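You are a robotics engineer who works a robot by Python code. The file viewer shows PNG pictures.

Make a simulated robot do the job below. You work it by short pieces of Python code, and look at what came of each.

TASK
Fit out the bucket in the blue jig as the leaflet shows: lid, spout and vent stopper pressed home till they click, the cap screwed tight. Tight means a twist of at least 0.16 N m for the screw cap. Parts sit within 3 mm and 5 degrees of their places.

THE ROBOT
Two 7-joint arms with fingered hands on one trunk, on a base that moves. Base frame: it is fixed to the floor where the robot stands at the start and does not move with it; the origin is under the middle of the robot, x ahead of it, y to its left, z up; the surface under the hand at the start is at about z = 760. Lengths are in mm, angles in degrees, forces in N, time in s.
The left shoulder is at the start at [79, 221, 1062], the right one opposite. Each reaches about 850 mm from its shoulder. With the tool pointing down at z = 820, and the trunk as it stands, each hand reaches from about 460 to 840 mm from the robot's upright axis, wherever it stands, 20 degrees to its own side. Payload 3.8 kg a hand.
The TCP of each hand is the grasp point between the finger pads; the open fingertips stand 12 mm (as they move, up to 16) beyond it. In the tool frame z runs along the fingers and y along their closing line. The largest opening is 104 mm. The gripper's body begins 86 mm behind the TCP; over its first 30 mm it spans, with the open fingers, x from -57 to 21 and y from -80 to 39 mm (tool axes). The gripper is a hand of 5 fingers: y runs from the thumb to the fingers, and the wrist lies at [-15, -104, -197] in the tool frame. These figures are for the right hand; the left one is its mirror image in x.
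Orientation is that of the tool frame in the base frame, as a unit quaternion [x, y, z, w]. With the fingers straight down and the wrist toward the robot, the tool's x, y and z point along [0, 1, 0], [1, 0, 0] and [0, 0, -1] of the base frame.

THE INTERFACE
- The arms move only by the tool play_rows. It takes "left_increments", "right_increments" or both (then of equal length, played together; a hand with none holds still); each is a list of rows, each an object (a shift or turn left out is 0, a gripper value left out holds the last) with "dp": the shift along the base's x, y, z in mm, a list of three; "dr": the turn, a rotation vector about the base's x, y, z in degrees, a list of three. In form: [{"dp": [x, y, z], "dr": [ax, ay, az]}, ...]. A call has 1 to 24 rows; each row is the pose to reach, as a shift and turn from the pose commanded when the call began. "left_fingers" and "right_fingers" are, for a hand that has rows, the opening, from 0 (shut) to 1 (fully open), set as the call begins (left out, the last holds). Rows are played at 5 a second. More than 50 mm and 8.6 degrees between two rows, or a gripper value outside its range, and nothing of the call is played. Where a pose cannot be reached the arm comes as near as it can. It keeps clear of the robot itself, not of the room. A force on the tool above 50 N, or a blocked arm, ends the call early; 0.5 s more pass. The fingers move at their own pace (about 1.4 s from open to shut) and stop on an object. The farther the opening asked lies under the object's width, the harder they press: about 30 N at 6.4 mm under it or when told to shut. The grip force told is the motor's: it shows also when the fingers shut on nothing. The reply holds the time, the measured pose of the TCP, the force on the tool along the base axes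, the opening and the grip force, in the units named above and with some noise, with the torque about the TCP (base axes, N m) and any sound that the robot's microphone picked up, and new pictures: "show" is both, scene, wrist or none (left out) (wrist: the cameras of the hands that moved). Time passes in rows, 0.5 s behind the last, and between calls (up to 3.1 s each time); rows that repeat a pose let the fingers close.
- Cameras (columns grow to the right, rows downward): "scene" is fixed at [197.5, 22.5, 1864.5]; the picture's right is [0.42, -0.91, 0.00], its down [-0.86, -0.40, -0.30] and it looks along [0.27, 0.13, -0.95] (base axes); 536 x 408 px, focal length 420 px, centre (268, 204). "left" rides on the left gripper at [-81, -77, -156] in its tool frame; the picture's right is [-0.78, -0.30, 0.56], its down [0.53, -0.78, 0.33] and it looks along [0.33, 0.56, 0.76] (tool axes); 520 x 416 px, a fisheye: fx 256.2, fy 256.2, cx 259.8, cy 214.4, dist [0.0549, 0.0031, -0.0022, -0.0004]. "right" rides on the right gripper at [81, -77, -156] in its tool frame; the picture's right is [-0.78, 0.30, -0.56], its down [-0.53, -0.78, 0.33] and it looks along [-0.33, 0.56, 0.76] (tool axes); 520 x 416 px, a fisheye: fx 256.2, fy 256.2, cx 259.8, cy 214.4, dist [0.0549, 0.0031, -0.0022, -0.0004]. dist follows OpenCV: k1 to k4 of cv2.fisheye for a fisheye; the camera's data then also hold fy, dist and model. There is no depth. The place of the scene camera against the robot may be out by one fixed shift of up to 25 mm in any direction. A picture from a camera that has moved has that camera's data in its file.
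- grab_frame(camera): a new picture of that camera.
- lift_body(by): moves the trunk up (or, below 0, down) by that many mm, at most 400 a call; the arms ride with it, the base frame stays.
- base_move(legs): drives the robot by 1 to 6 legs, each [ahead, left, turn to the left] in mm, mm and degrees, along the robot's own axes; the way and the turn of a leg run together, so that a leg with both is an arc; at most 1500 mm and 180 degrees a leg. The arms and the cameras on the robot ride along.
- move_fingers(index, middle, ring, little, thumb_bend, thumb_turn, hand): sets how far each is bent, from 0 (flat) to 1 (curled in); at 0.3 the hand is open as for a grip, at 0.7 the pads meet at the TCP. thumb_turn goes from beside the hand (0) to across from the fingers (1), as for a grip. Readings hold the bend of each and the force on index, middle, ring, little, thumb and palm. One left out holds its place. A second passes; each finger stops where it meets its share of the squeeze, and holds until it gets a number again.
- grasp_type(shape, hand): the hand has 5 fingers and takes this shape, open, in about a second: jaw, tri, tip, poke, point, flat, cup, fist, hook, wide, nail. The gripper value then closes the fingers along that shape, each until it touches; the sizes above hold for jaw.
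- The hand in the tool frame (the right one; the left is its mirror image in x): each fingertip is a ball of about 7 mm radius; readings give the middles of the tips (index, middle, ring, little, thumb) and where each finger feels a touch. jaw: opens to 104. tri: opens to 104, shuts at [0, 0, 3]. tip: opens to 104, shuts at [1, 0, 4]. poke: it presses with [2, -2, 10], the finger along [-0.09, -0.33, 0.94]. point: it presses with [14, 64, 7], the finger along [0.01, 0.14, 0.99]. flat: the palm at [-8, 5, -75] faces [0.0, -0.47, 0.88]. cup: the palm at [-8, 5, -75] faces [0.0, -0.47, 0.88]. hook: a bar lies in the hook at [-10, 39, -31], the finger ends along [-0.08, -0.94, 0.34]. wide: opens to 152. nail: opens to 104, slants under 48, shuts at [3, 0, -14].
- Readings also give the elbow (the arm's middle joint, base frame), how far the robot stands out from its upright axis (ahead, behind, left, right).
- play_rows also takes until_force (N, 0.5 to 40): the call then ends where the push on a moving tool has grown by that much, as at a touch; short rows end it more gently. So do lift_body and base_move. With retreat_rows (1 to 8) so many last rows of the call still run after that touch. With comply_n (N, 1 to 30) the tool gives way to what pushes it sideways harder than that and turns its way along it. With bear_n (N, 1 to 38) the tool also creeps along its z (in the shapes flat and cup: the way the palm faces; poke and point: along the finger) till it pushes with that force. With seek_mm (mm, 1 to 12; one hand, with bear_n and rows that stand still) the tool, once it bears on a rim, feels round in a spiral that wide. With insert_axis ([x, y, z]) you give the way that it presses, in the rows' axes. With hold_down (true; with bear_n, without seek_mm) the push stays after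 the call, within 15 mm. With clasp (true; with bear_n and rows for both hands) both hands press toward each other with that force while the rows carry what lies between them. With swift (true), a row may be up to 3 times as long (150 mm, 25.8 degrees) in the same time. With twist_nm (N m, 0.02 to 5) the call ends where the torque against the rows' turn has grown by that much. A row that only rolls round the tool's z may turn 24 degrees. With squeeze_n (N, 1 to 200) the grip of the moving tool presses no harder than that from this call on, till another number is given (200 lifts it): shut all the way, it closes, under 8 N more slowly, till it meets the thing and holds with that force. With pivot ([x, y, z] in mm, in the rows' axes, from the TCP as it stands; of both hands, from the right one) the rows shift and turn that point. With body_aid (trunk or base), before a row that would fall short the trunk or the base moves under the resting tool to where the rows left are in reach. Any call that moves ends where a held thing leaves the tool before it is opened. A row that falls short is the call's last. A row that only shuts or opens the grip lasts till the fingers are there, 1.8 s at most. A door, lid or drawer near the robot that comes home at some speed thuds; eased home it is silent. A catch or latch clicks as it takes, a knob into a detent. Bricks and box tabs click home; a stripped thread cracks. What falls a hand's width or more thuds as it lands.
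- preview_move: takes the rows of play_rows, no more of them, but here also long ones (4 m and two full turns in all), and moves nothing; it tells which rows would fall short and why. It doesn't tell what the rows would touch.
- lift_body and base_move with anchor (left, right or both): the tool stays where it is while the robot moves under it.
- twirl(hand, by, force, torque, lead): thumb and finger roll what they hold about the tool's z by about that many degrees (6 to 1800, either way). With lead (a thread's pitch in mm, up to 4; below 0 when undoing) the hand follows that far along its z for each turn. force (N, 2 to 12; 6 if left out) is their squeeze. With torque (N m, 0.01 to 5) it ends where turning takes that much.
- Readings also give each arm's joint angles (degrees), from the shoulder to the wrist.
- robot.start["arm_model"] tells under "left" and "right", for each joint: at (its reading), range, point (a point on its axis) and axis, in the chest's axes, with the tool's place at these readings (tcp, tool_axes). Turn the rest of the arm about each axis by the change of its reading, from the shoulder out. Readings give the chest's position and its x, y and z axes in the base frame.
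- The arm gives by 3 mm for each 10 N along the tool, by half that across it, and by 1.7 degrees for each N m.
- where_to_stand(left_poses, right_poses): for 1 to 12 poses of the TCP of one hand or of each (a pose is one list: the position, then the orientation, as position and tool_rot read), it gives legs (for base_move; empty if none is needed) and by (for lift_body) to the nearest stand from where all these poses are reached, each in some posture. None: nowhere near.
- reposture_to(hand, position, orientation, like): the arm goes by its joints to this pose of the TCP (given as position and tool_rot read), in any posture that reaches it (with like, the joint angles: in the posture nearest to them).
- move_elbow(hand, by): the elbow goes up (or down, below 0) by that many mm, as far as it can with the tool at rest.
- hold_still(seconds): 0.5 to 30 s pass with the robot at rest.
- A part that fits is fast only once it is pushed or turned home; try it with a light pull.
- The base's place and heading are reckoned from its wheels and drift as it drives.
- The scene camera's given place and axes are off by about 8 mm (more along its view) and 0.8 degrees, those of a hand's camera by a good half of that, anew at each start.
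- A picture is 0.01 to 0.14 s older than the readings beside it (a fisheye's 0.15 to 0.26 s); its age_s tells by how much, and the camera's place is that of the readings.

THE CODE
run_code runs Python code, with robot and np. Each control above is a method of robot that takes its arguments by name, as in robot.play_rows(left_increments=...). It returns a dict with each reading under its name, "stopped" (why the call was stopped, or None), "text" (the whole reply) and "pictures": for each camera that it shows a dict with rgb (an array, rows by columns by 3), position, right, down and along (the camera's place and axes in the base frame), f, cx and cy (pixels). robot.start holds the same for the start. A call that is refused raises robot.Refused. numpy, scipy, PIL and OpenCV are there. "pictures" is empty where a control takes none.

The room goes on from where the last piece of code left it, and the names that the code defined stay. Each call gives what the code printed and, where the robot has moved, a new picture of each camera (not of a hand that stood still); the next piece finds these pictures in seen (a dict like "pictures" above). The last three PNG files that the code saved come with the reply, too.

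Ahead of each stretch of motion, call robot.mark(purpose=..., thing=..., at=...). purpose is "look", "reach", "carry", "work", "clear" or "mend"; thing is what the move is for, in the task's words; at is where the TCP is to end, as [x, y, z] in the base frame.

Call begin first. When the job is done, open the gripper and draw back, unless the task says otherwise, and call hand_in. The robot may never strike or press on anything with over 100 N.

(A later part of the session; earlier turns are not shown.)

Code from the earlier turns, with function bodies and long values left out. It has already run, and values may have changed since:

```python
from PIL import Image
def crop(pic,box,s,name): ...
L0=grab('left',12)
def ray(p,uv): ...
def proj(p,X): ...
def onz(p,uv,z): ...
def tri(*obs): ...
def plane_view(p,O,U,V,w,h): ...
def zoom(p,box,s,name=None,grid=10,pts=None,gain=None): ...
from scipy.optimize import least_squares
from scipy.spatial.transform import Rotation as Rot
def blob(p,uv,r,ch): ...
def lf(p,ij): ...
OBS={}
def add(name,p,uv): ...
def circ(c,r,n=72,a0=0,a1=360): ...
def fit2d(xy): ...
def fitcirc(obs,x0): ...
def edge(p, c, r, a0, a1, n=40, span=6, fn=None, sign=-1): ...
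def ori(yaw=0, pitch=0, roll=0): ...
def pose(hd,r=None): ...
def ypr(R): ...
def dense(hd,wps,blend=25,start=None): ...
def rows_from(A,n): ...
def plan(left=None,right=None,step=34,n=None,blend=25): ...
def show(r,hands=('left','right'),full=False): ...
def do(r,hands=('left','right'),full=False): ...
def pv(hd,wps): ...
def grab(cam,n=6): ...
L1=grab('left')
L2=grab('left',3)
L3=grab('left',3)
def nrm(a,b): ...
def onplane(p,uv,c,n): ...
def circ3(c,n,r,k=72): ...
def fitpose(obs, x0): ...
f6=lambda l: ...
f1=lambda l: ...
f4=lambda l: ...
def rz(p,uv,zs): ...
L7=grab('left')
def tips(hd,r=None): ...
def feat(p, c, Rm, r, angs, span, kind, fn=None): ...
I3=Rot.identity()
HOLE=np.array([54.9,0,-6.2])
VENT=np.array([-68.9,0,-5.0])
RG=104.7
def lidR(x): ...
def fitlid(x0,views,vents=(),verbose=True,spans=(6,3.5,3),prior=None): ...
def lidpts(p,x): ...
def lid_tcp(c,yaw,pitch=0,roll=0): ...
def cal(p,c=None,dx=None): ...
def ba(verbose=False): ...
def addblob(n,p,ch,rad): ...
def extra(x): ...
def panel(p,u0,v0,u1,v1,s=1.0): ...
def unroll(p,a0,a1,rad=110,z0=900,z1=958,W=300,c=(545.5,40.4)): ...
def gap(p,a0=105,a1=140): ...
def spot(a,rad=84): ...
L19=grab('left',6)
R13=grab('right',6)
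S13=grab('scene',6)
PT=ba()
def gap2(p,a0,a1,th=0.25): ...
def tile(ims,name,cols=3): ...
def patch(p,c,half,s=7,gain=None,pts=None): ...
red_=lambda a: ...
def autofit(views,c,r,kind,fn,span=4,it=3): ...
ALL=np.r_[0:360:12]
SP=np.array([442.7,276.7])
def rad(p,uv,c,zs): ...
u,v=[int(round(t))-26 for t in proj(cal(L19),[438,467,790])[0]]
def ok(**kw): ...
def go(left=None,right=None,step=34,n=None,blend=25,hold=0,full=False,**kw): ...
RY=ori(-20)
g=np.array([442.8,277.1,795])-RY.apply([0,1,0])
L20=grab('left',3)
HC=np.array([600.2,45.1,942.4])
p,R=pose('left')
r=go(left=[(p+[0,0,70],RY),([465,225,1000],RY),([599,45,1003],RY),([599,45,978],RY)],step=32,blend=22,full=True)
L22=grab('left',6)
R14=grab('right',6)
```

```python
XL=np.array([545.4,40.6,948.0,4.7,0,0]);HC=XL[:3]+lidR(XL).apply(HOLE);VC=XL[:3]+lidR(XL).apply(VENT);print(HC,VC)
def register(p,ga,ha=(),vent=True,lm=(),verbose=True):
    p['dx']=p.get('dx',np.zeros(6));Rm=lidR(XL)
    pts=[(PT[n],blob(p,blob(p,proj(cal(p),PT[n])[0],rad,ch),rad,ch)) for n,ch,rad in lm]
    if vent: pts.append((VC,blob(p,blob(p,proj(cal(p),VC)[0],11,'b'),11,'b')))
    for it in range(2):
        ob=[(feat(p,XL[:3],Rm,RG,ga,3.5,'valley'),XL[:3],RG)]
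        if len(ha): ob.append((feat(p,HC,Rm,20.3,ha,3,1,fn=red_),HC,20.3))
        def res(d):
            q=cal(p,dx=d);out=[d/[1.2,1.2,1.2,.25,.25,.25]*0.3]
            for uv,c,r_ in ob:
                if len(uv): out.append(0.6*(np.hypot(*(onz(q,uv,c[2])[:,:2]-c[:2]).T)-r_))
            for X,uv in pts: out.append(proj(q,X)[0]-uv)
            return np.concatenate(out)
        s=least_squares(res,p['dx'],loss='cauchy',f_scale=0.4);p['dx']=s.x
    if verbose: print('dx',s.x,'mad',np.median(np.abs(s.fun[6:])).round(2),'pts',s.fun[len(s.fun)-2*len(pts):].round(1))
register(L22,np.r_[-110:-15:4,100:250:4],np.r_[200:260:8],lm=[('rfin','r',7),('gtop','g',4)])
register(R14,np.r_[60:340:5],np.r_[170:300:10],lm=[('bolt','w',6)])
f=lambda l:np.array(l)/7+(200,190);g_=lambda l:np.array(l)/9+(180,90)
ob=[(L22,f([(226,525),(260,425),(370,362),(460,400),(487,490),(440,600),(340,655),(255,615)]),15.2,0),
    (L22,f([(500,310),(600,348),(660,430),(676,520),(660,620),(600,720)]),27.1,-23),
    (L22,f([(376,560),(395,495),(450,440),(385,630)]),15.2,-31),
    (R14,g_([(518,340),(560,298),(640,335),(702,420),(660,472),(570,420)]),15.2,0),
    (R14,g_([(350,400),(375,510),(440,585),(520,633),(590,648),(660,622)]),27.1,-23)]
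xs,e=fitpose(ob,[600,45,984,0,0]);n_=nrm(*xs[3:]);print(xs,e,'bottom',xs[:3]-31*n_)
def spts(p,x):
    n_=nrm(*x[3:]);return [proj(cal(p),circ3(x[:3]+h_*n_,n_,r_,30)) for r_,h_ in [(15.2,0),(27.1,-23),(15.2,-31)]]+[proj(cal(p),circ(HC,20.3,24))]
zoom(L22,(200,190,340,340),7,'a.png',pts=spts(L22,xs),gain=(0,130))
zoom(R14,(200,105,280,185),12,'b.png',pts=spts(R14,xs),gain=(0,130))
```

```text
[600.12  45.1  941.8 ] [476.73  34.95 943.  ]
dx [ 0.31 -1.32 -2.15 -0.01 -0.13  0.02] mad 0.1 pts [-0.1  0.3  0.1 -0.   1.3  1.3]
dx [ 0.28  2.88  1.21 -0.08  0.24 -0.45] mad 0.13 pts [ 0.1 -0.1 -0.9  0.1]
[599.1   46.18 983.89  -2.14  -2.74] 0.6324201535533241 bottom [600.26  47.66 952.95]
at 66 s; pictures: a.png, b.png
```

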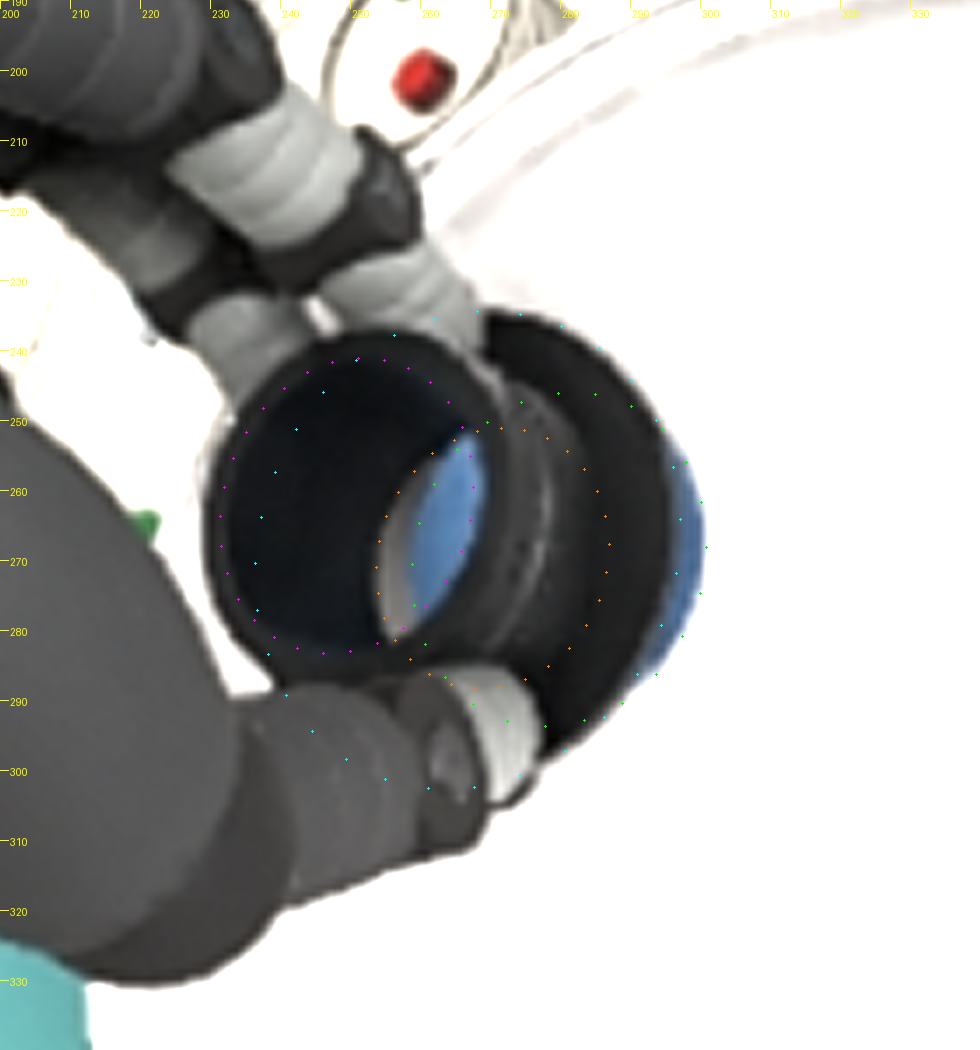

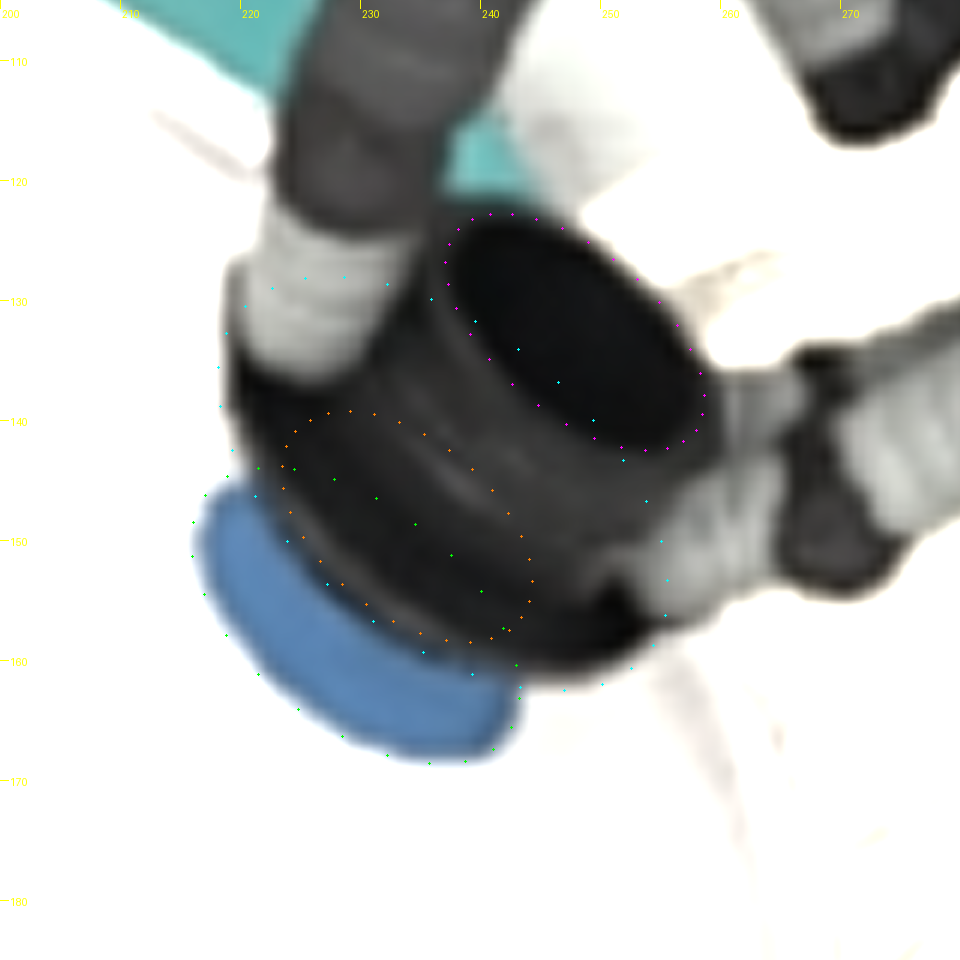

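```python
p,R=pose('left');piv=(xs[:3]-31*n_-p+[0,0,2]).tolist()
rows=[{'dp':[-0.1*f,-2.3*f,-z],'dr':[-2.2*f,1.7*f,0]} for f,z in [(0.6,2),(1,5),(1,8),(1,10),(1,12),(1,14),(1,16),(1,18),(1,20),(1,22)]]
r=do(robot.play_rows(left_increments=rows,pivot=piv,until_force=5),['left'],True)
L23=grab('left',4);R15=grab('right',4)
register(L23,np.r_[-110:-15:4,100:250:4],lm=[('rfin','r',7),('gtop','g',4)]);register(R15,np.r_[60:340:5],lm=[('bolt','w',6)])
home=np.array([600.1,45.1,941.8+24,0,0])
zoom(L23,(200,190,340,340),7,'a.png',pts=spts(L23,home),gain=(0,200))
zoom(R15,(195,110,275,190),12,'b.png',pts=spts(R15,home),gain=(0,200))
```

```text
t 68.0 stopped: stopped in row 9 (left hand): the force on the tool changed by as much as was asked; the commanded pose now lies on the row's line, as far along as the tool got
  | left joints allow a turn about the tool's z of: [110.0, -120.0]
  | stopped in row 9 (left hand): the force on the tool changed by as much as was asked; the commanded pose now lies on the row's line, as far along as the tool got
left [600.6  43.  966.8] ypr [-19.9   0.9  -2.3] F [0.2, -1.2, 1.0] T [-0.01, 0.0, 0.03] w 23.4 g 30.0 ff [16.3, 14.2, 0.1, 0.0, 25.2, 0.1] q [94.7, 30.9, -61.2, 95.6, 62.1, -84.8, 38.4]
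   tips [[-9.7, 19.1, 4.1], [9.5, 19.0, 3.0], [24.9, -4.6, -64.3], [37.3, -5.7, -70.2], [3.1, -24.8, 2.1]] bend [0.61, 0.61, 1.0, 1.0, 0.58, 1.0] elbow [343.4, 347.3, 1030.5]
dx [ 0.36 -0.96 -0.83 -0.07  0.22  0.02] mad 0.07 pts [ 0.   0.2  0.1 -0.   1.6  0.1]
dx [ 1.24  1.62  0.25  0.09  0.12 -0.15] mad 0.09 pts [-0.2 -0.1 -1.1  0.1]
at 68 s; pictures: scene, left, a.png, b.png
```

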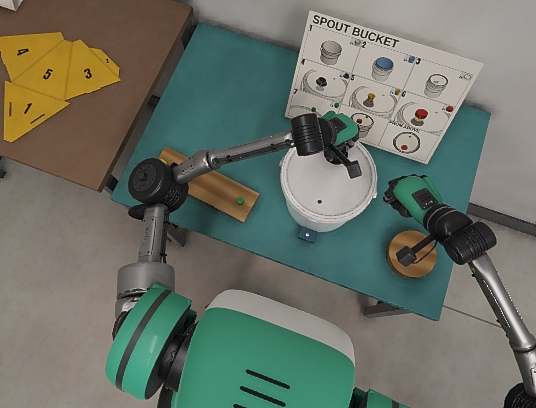

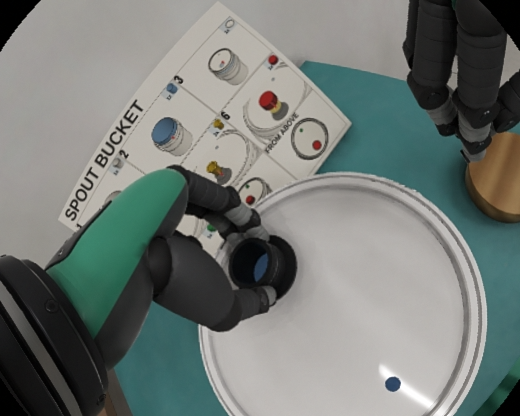

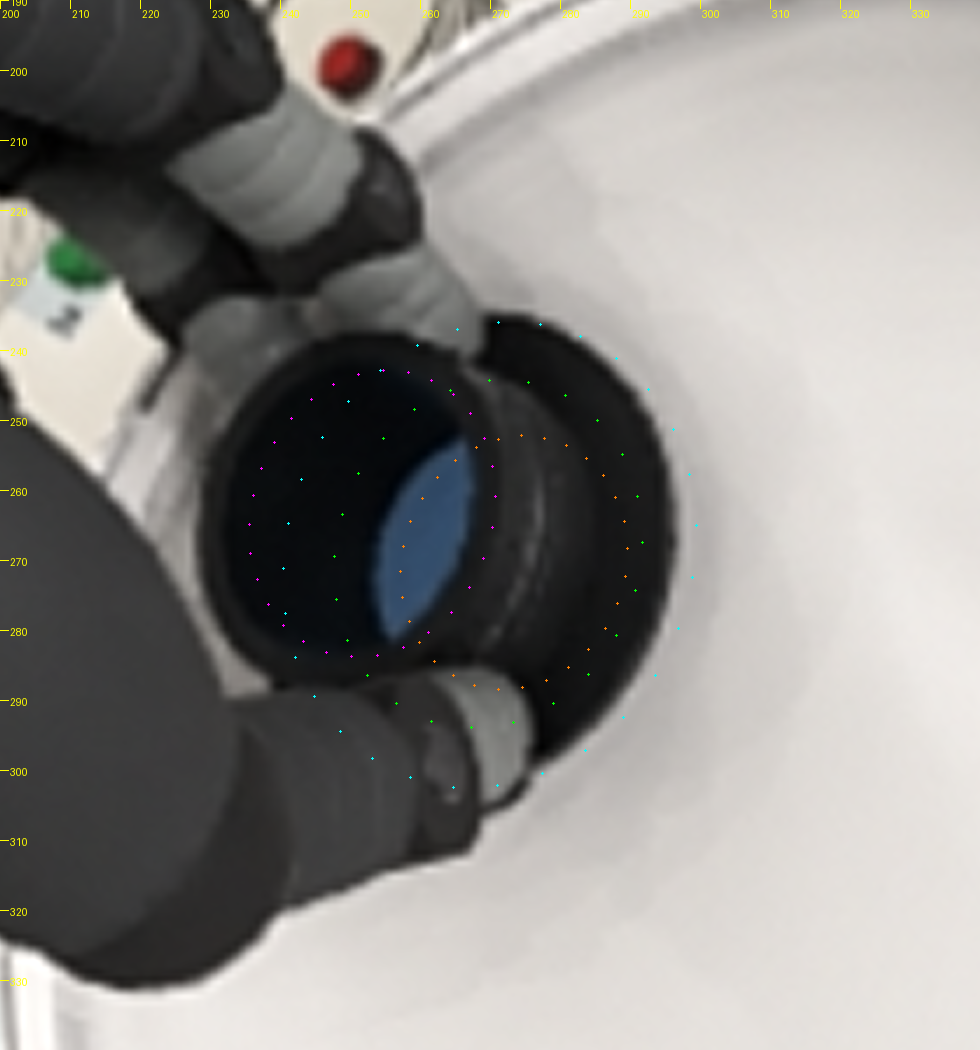

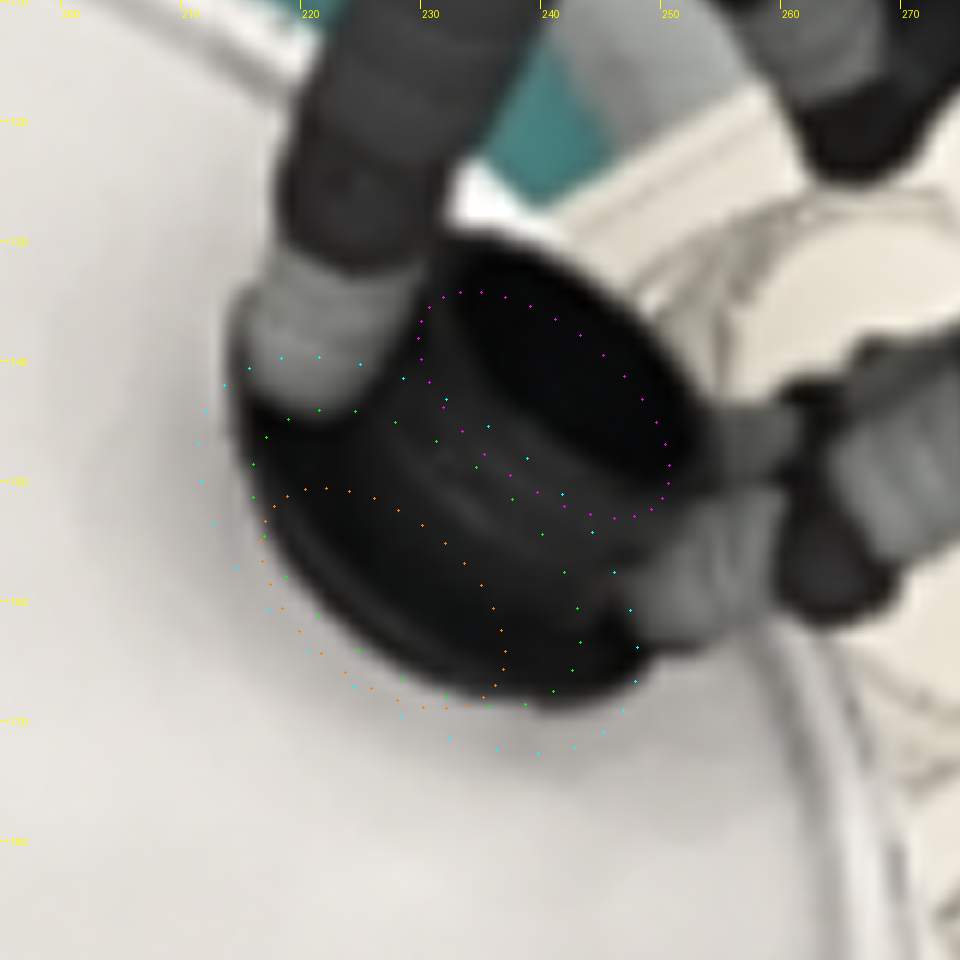

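```python
def fitspout(x0,views):
    x=np.array(x0,float)
    for it in range(3):
        n_=nrm(*x[3:]);ax=np.cross([0,0,1],n_);Rm=Rot.from_rotvec(ax);ob=[]
        for p,rr,hh,an,kind,fn in views:
            uv=feat(p,x[:3]+hh*n_,Rm,rr,an,4 if it==0 else 2.5,kind,fn=fn)
            if len(uv): ob.append((p,uv,rr,hh))
        x,e=fitpose(ob,x)
    print('pose',x,'e',round(e,2),'foot',x[:3]-31*nrm(*x[3:]),[len(o[1]) for o in ob]);return x
blu=lambda a:a[...,2]
def sviews(L,R_): return [(L,27.1,-23,np.r_[200:320:6],1,blu),(R_,27.1,-23,np.r_[160:320:6],1,blu),(R_,15.2,0,np.r_[170:300:10],1,blu),(L,15.2,0,np.r_[0:360:15],1,red_),(L,15.2,-31,np.r_[0:80:8],-1,blu),(R_,18.8,0,np.r_[10:90:8],1,blu)]
xa=fitspout(xs,[v for v in sviews(L22,R14) if v[2]!=-31])
xb=fitspout([600.5,45.5,972.5,0,0],sviews(L23,R15))
zoom(L23,(200,190,340,340),7,'a.png',pts=spts(L23,xb),gain=(0,200))
zoom(R15,(195,110,275,190),12,'b.png',pts=spts(R15,xb),gain=(0,200))
```

```text
pose [599.36  46.28 983.04   0.37  -1.81] e 0.81 foot [599.16  47.26 952.06] [19, 27, 13, 23, 10]
pose [601.11  45.95 970.27   1.8    0.36] e 0.84 foot [600.13  45.76 939.29] [19, 27, 13, 21, 10, 10]
at 68 s; pictures: a.png, b.png
```

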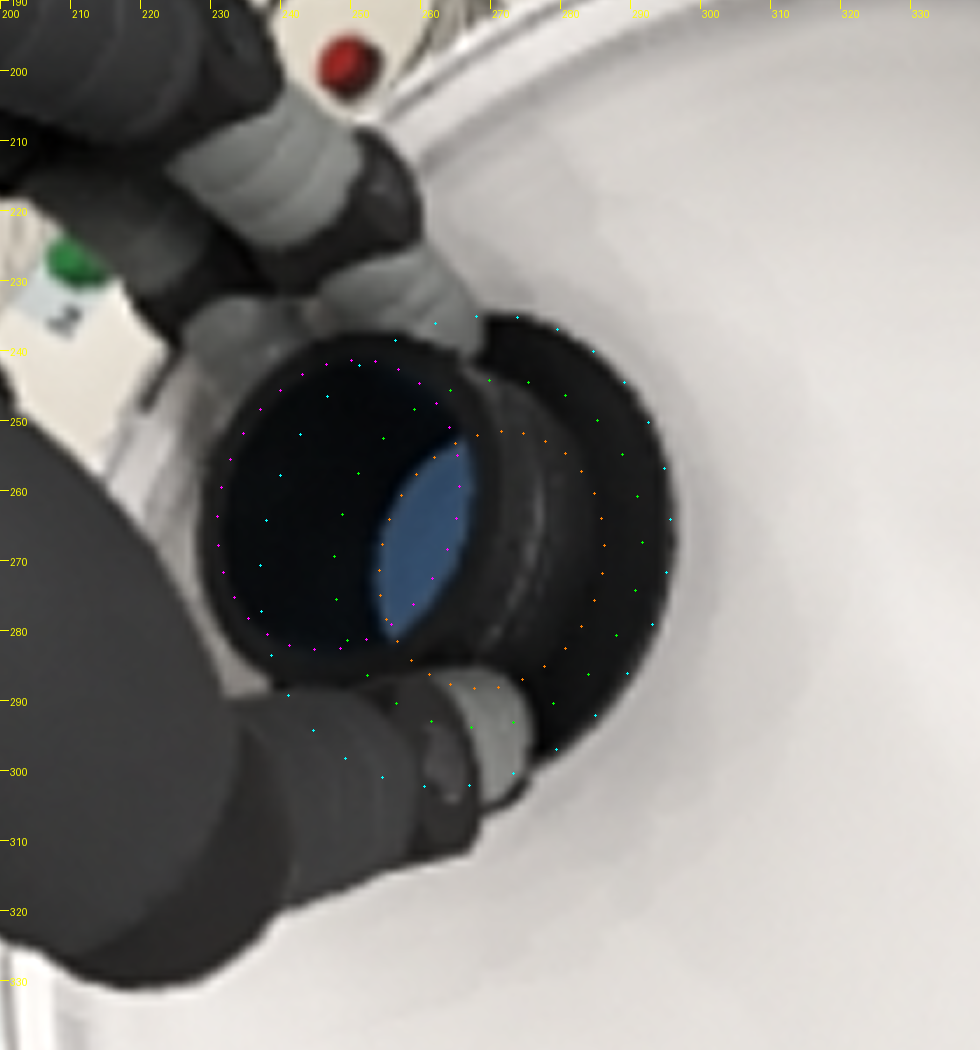

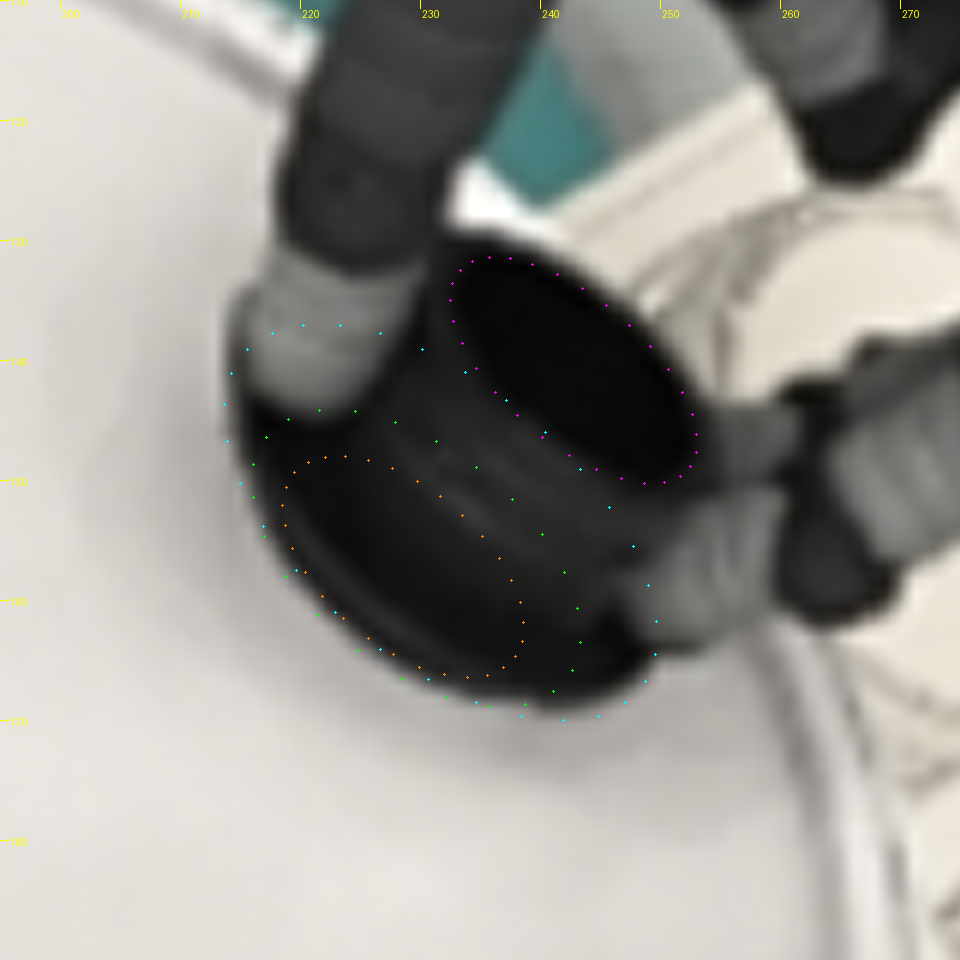

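```python
robot.mark(purpose='work',thing='spout',at=[600,44,960])
r=do(robot.play_rows(left_increments=[{'dp':[0,0,0]}]*3,bear_n=32,seek_mm=3,insert_axis=[0,0,-1]),['left'],True)
L24=grab('left',4);R16=grab('right',4)
register(L24,np.r_[-110:-15:4,100:250:4],lm=[('rfin','r',7),('gtop','g',4)]);register(R16,np.r_[60:340:5],lm=[('bolt','w',6)])
xc=fitspout([600.3,45.3,967,0,0],sviews(L24,R16))
zoom(L24,(200,190,340,340),7,'a.png',pts=spts(L24,xc),gain=(0,200))
zoom(R16,(195,110,275,190),12,'b.png',pts=spts(R16,xc),gain=(0,200))
```

```text
t 85.0 stopped: None
  | left joints allow a turn about the tool's z of: [100.0, -110.0]
  | the left tool went since the first touch: [4.4, -4.0, -4.1]
left [604.6  39.1 962.2] ypr [-18.    3.2   4.9] F [-0.8, -0.1, 6.2] T [-0.12, -0.03, 0.0] w 24.4 g 30.2 ff [19.9, 12.3, 0.0, 0.0, 27.3, 0.0] q [96.9, 25.8, -63.8, 92.0, 57.4, -90.7, 38.0]
   tips [[-7.9, 17.5, 3.4], [10.1, 19.3, 2.4], [24.9, -4.6, -64.3], [37.3, -5.7, -70.2], [3.8, -25.1, 2.2]] bend [0.62, 0.61, 1.0, 1.0, 0.58, 1.0] elbow [358.3, 323.3, 1038.4]
dx [-2.72  1.14 -0.44 -0.09 -0.28 -0.07] mad 0.12 pts [ 0.  -0.1 -0.2 -0.1  2.1  0.3]
dx [-0.53  1.24 -0.05  0.18 -0.16  0.23] mad 0.08 pts [ 0.7 -0.  -1.1  0. ]
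pose [602.84  42.65 968.23   2.51  -6.5 ] e 0.95 foot [601.49  46.15 937.45] [20, 27, 13, 21, 10, 10]
at 85 s; pictures: scene, left, a.png, b.png
```

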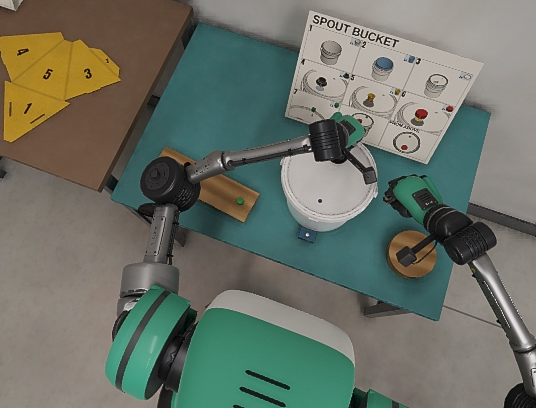

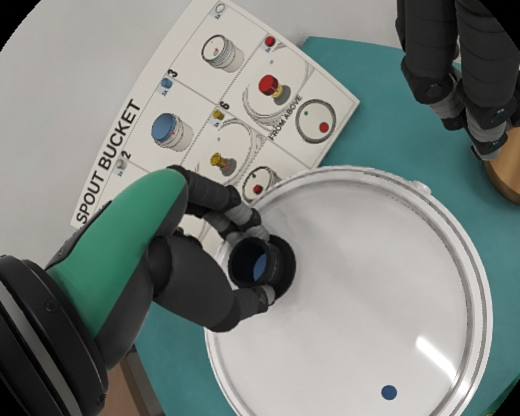

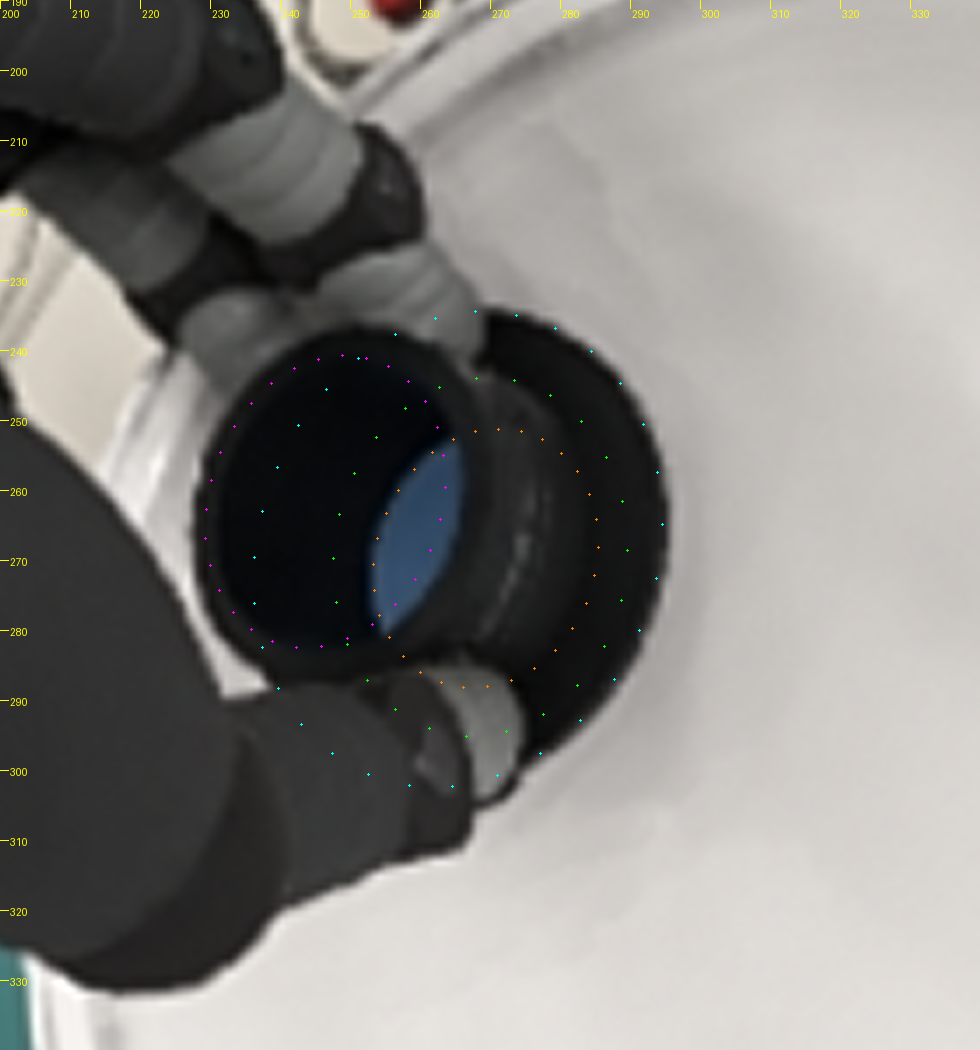

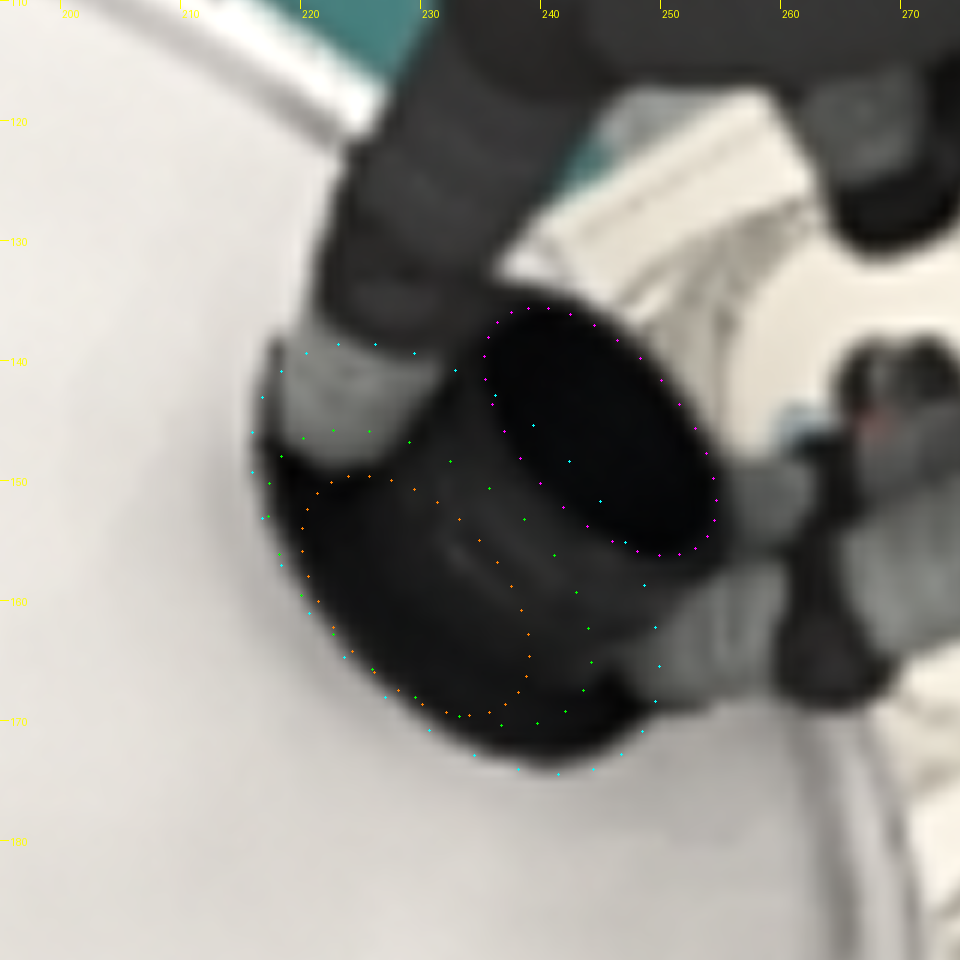

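```python
robot.mark(purpose='mend',thing='spout',at=[600,42,962])
p,R=pose('left');piv=[-2.0,3.2,-21]
rows=[{'dp':[0.4*s,-1.6*s,z],'dr':[-6.0*f,-2.0*f,0]} for s,f,z in [(0.6,0,1),(1,0,1),(1,0.25,0.5),(1,0.5,0),(1,0.75,-0.5),(1,1,-1),(1,1,-2),(1,1,-2),(1,1,-2)]]
r=do(robot.play_rows(left_increments=rows,pivot=piv),['left'],True);print(r.get('left_mean force'))
L25=grab('left',4);R17=grab('right',4)
register(L25,np.r_[-110:-15:4,100:250:4],lm=[('rfin','r',7),('gtop','g',4)]);register(R17,np.r_[60:340:5],lm=[('bolt','w',6)])
xd=fitspout([600.3,45.3,968,0,0],sviews(L25,R17))
zoom(L25,(200,190,340,340),7,'a.png',pts=spts(L25,xd),gain=(0,200))
zoom(R17,(195,110,275,190),12,'b.png',pts=spts(R17,xd),gain=(0,200))
```

```text
t 86.8 stopped: None
  | left joints allow a turn about the tool's z of: [110.0, -120.0]
  | heard: snap
left [603.4  40.2 959.5] ypr [-18.   -0.8  -0.3] F [0.8, 1.5, 2.9] T [-0.15, -0.13, 0.01] w 24.4 g 30.3 ff [20.4, 12.8, 0.0, 0.1, 26.2, 0.1] q [93.2, 29.7, -61.1, 96.8, 57.0, -85.8, 40.5]
   tips [[-7.9, 17.5, 3.4], [11.3, 18.7, 2.6], [24.9, -4.6, -64.3], [37.3, -5.7, -70.2], [3.8, -25.1, 2.2]] bend [0.62, 0.62, 1.0, 1.0, 0.58, 1.0] elbow [343.5, 340.4, 1022.8]
[0.82, 1.48, 3.94]
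dx [-1.43  2.76 -1.58 -0.3  -0.19 -0.08] mad 0.1 pts [ 0.1 -0.2 -0.2 -0.1  2.4  0. ]
dx [-0.24  2.66  0.23 -0.02 -0.12  0.26] mad 0.05 pts [ 0.7  0.1 -1.  -0. ]
pose [601.92  45.78 964.83  -0.27   0.12] e 0.89 foot [602.07  45.71 933.83] [19, 27, 13, 20, 10, 10]
at 87 s; pictures: scene, left, a.png, b.png
```

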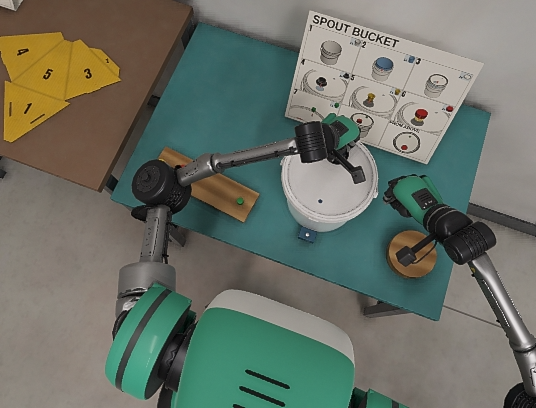

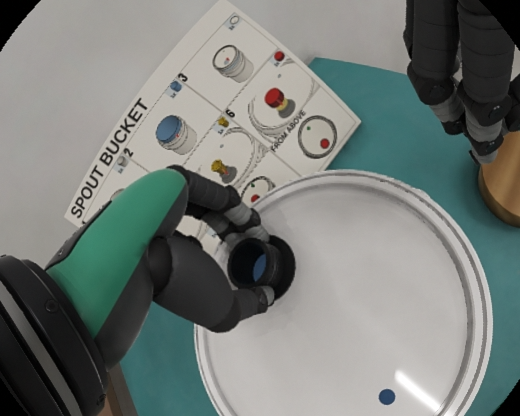

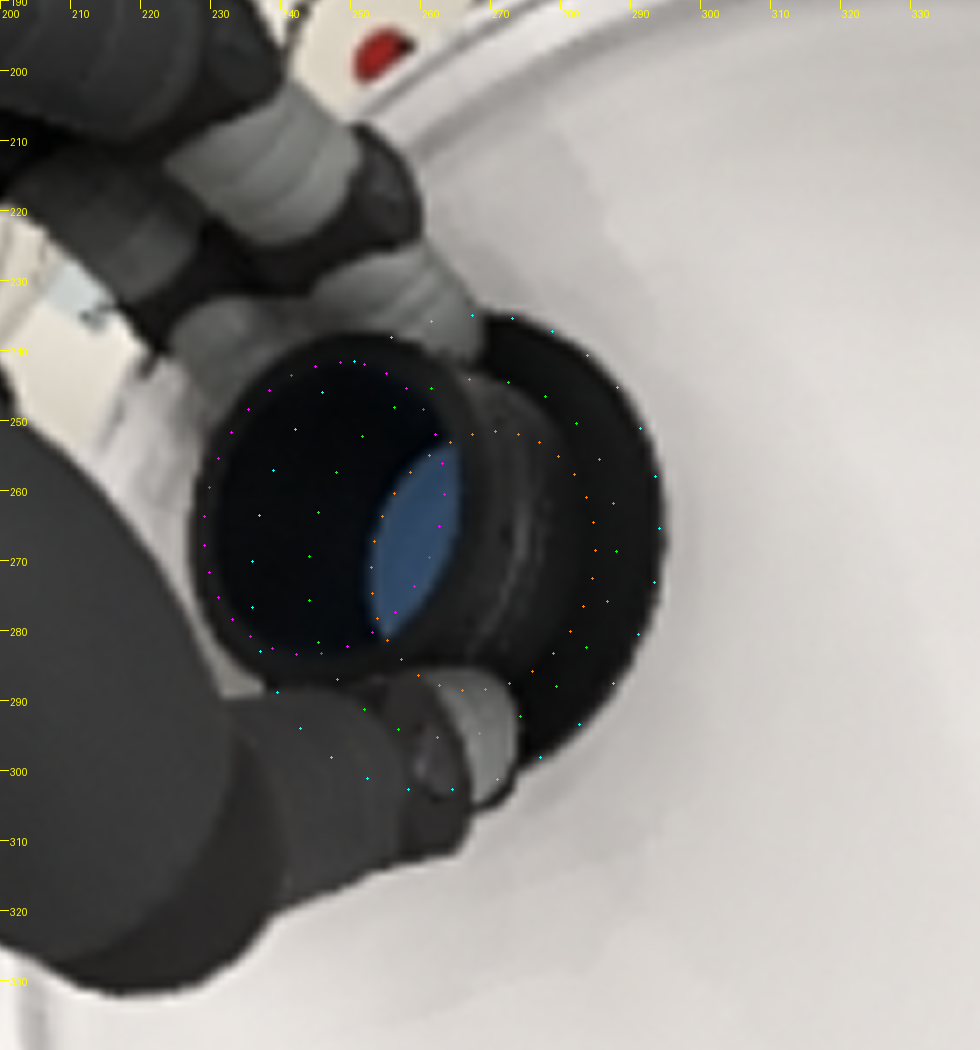

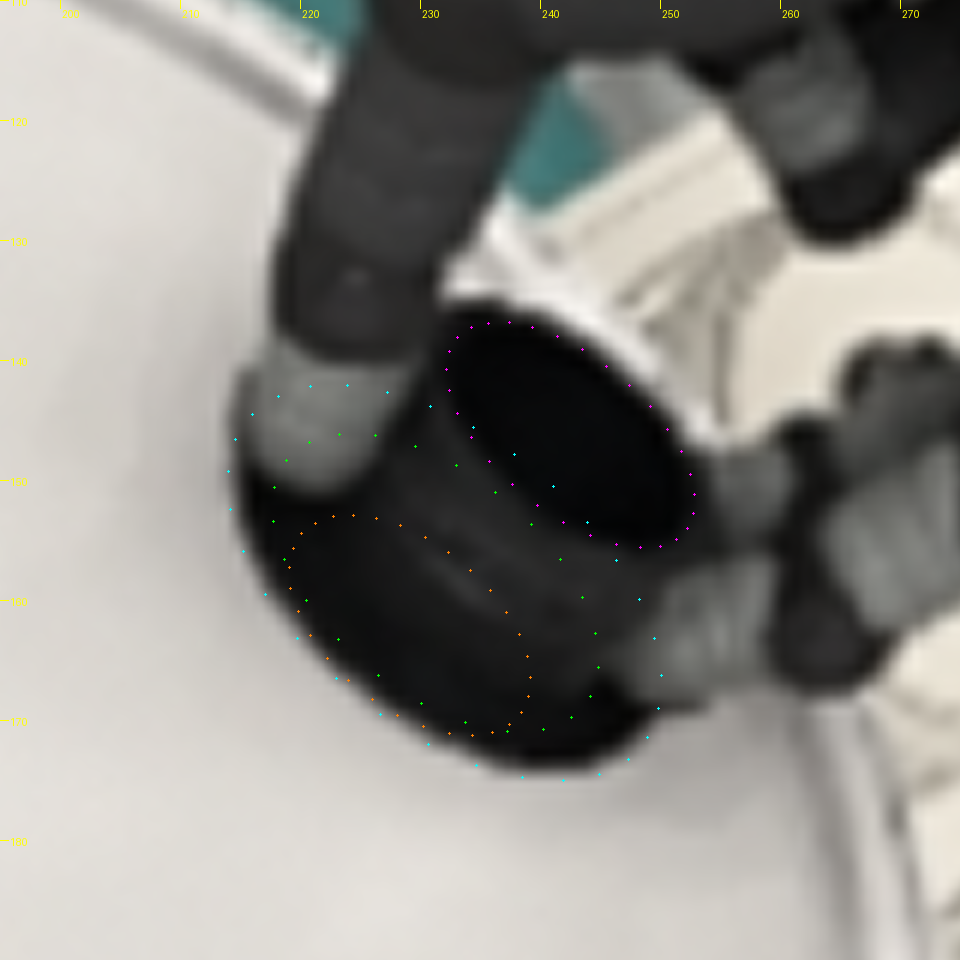

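```python
robot.mark(purpose='work',thing='spout',at=[602,42,960])
rows=[{'dp':[0,0,z]} for z in (-4,-8,-8,-3,2,4.5,4.5,4.5,4.5)]
r=do(robot.play_rows(left_increments=rows),['left'],True);print(r.get('left_mean force'))
L26=grab('left',4);R18=grab('right',4)
register(L26,np.r_[-110:-15:4,100:250:4],lm=[('rfin','r',7),('gtop','g',4)]);register(R18,np.r_[60:340:5],lm=[('bolt','w',6)])
xd=fitspout([601.5,45.3,966,0,0],sviews(L26,R18))
Image.fromarray(np.hstack([zoom(R17,(60,80,280,300),3),zoom(R18,(60,80,280,300),3)])).save('a.png')
```

```text
t 88.9 stopped: None
  | left joints allow a turn about the tool's z of: [110.0, -120.0]
left [602.8  40.5 960.6] ypr [-18.   -0.4  -0.2] F [0.1, -0.5, -2.2] T [-0.09, -0.1, 0.0] w 24.5 g 30.2 ff [17.8, 12.3, 0.0, 0.0, 26.0, 0.0] q [93.4, 29.6, -60.8, 96.7, 57.2, -86.3, 40.3]
   tips [[-8.9, 18.2, 3.3], [11.0, 19.3, 1.6], [24.9, -4.6, -64.3], [37.3, -5.7, -70.2], [2.7, -25.4, 2.6]] bend [0.62, 0.62, 1.0, 1.0, 0.58, 1.0] elbow [342.8, 343.2, 1024.6]
[-0.26, -0.34, -2.24]
dx [-1.28  3.74 -3.65 -0.6  -0.45 -0.18] mad 0.08 pts [-0.1 -0.2  0.  -0.1  0.2  2.1]
dx [-1.65  7.22  1.45 -0.72 -0.02 -0.23] mad 0.08 pts [ 1.1 -0.3 -1.2 -0.4]
pose [601.34  45.99 965.54  -0.75   0.39] e 0.94 foot [601.75  45.78 934.54] [20, 27, 13, 20, 10, 10]
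at 89 s; pictures: scene, a.png
```

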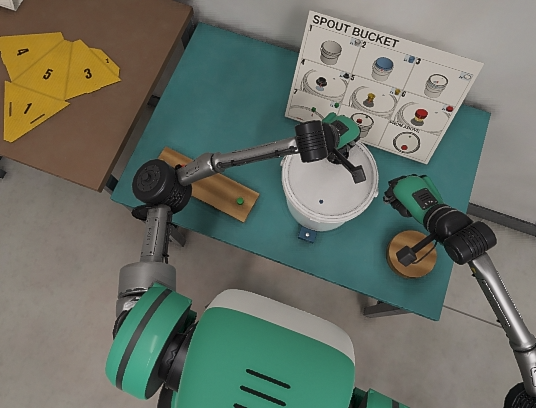

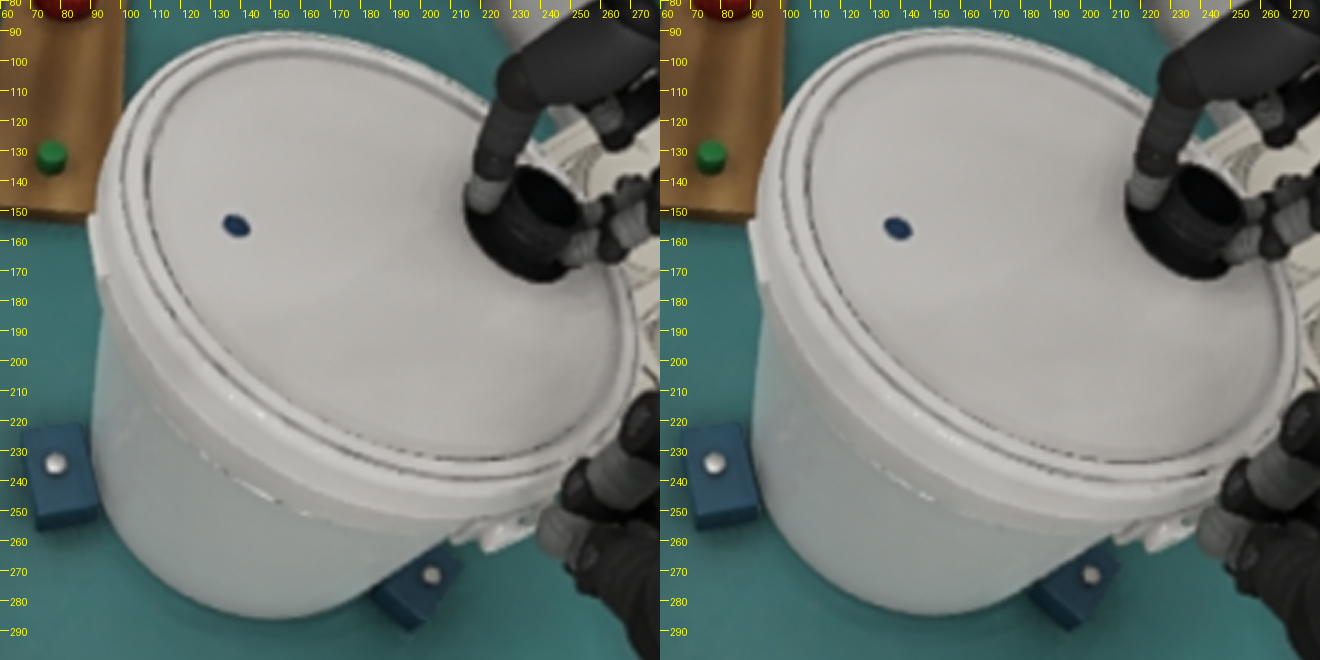

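```python
def resect(p,lm):
    p['dx']=np.zeros(6)
    pts=[(PT[n],blob(p,blob(p,proj(cal(p),PT[n])[0],rad,ch),rad,ch)) for n,ch,rad in lm]
    def res(d):
        q=cal(p,dx=d);return np.concatenate([d/[1,1,1,.2,.2,.2]*0.25]+[proj(q,X)[0]-uv for X,uv in pts])
    s=least_squares(res,np.zeros(6),loss='cauchy',f_scale=0.5);p['dx']=s.x;print('dx',s.x,s.fun[6:].round(1))
PT['bolt3']=onz(cal(R13),OBS['bolt3'][0][1],786)[0];print(PT['bolt3'])
PT['greenR']=onz(cal(R13),blob(R13,(77,132),8,'g'),780)[0];PT['redR']=onz(cal(R13),blob(R13,(82,76),14,'r'),785)[0]
RLM=[('bolt','w',6),('bolt3','w',5),('greenR','g',8),('redR','r',14)]
def lidnow(Rp,Sp,x0):
    resect(Rp,RLM)
    vs=[(Rp,blob(Rp,blob(Rp,proj(cal(Rp),VC)[0],9,'k'),8,'k')),(Sp,blob(Sp,blob(Sp,proj(cal(Sp),VC)[0],5,'k'),4,'k'))]
    return fitlid(x0,[(Rp,np.r_[70:330:5],[]),(Sp,np.r_[130:290:5],[])],vs,spans=(4,4,3))
S15=grab('scene',6)
lidnow(R13,S13,XL);xn=lidnow(R18,S15,XL+[1,-2,1,1,0,0]);print(xn[:3]+lidR(xn).apply(HOLE))
```

```text
[607.33 -52.06 786.  ]
dx [ 0.21  0.84  0.49  0.16 -0.04 -0.  ] [ 0.  -0.3  0.   0.1 -0.1  0.1 -0.  -0. ]
lid [544.85  40.17 948.36   4.73   0.11   0.15] n [46, 32] mad 0.25
dx [ 0.15  0.93  0.79  0.15 -0.02 -0.06] [ 0.  -0.2  0.1  0.1  0.  -0.2 -0.1  0.2]
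lid [546.69  37.58 949.97   5.21  -0.27   0.91] n [40, 32] mad 0.13
[601.38  42.67 944.03]
at 89 s; pictures: none, as the robot has not moved
```

```python
r=do(robot.play_rows(left_increments=[{'dp':[-1,1.5,-1]},{'dp':[-1.6,2.4,-3.2]}]),['left'])
robot.mark(purpose='clear',thing='spout',at=[601,43,995])
r=do(robot.play_rows(left_increments=[{'dp':[0,0,z]} for z in (0,0,4,16,32)],left_fingers=0.55),['left'])
robot.mark(purpose='reach',thing='strainer',at=[439,469,802])
RY2=ori(-10)
r=go(left=[([570,110,1003],ori(-18)),([480,300,975],ori(-14)),([439,469,880],RY2),([439,469,835],RY2)],step=36,blend=25,full=True)
L27=grab('left',4);R19=grab('right',6);S16=grab('scene',6)
print('strainer top',autofit([(L27,ALL),(L19,ALL),(L3,ALL),(L0,ALL)],[439,468.8,802.6],18.6,-1,lambda a:a[...,0]+a[...,1]-a[...,2],3))
e_=feat(L27,np.array([439,468.7,802.6]),I3,13.1,ALL,3,1,fn=lambda a:a[...,0]+a[...,1]);print(fit2d(onz(cal(L27),e_,802.6)[:,:2]))
xn=lidnow(R19,S16,XL);print(xn[:3]+lidR(xn).apply(HOLE))
zoom(L27,(200,190,340,340),7,'a.png',pts=[proj(cal(L27),tips('left')),proj(cal(L27),circ([438.9,468.7,802.6],18.6,24))])
zoom(R19,(195,110,275,190),12,'b.png',pts=spts(R19,np.r_[xn[:2]+lidR(xn).apply(HOLE)[:2],965.3,0,0]),gain=(0,200))
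```

```text
t 89.6 stopped: None
  | left joints allow a turn about the tool's z of: [110.0, -120.0]
left [600.6  43.8 958.2] ypr [-18.   -0.6  -0.3] F [1.2, 0.0, 2.0] T [-0.1, -0.09, 0.0] w 24.5 g 30.2 ff [20.5, 12.8, 0.0, 0.0, 25.8, 0.0] q [92.9, 30.1, -60.7, 97.3, 57.0, -86.0, 40.4]
t 92.1 stopped: None
  | left joints allow a turn about the tool's z of: [110.0, -120.0]
left [601.1  42.3 991.2] ypr [-18.1  -0.3  -0.1] F [0.0, 0.2, 0.4] T [0.01, 0.02, -0.01] w 57.1 g 0.1 ff [0.1, 0.0, 0.0, 0.0, 0.1, 0.0] q [96.1, 28.5, -59.0, 95.2, 59.2, -89.4, 39.2]
t 96.4 stopped: None
  | left joints allow a turn about the tool's z of: [170.0, -110.0]
left [440.8 469.3 834.3] ypr [-10.3   0.1  -0.2] F [-0.2, 0.3, 0.8] T [0.0, -0.01, 0.02] w 57.1 g 0.1 ff [0.1, 0.0, 0.1, 0.1, 0.1, 0.1] q [69.0, 111.0, -68.0, 114.7, 101.5, -38.2, -7.9]
   tips [[-7.8, 36.3, 4.0], [8.4, 35.7, 4.2], [25.0, -6.4, -54.2], [35.8, -7.8, -62.3], [-0.3, -37.7, 2.9]] bend [0.48, 0.48, 0.95, 0.96, 0.49, 1.0] elbow [22.1, 502.6, 1113.5]
strainer top (array([438.82, 469.38, 801.72,  18.73]), np.float64(0.64), [30, 30, 22, 30])
(array([438.48, 469.45]), np.float64(13.306354655096529))
dx [ 0.14  0.68  0.73  0.18 -0.02 -0.02] [-0.  -0.2  0.   0.1  0.1 -0.1 -0.2  0.1]
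lid [546.92  41.22 948.59   4.29  -0.01   0.32] n [46, 31] mad 0.22
[601.66  45.36 942.39]
at 96 s; pictures: scene, left, a.png, b.png
```

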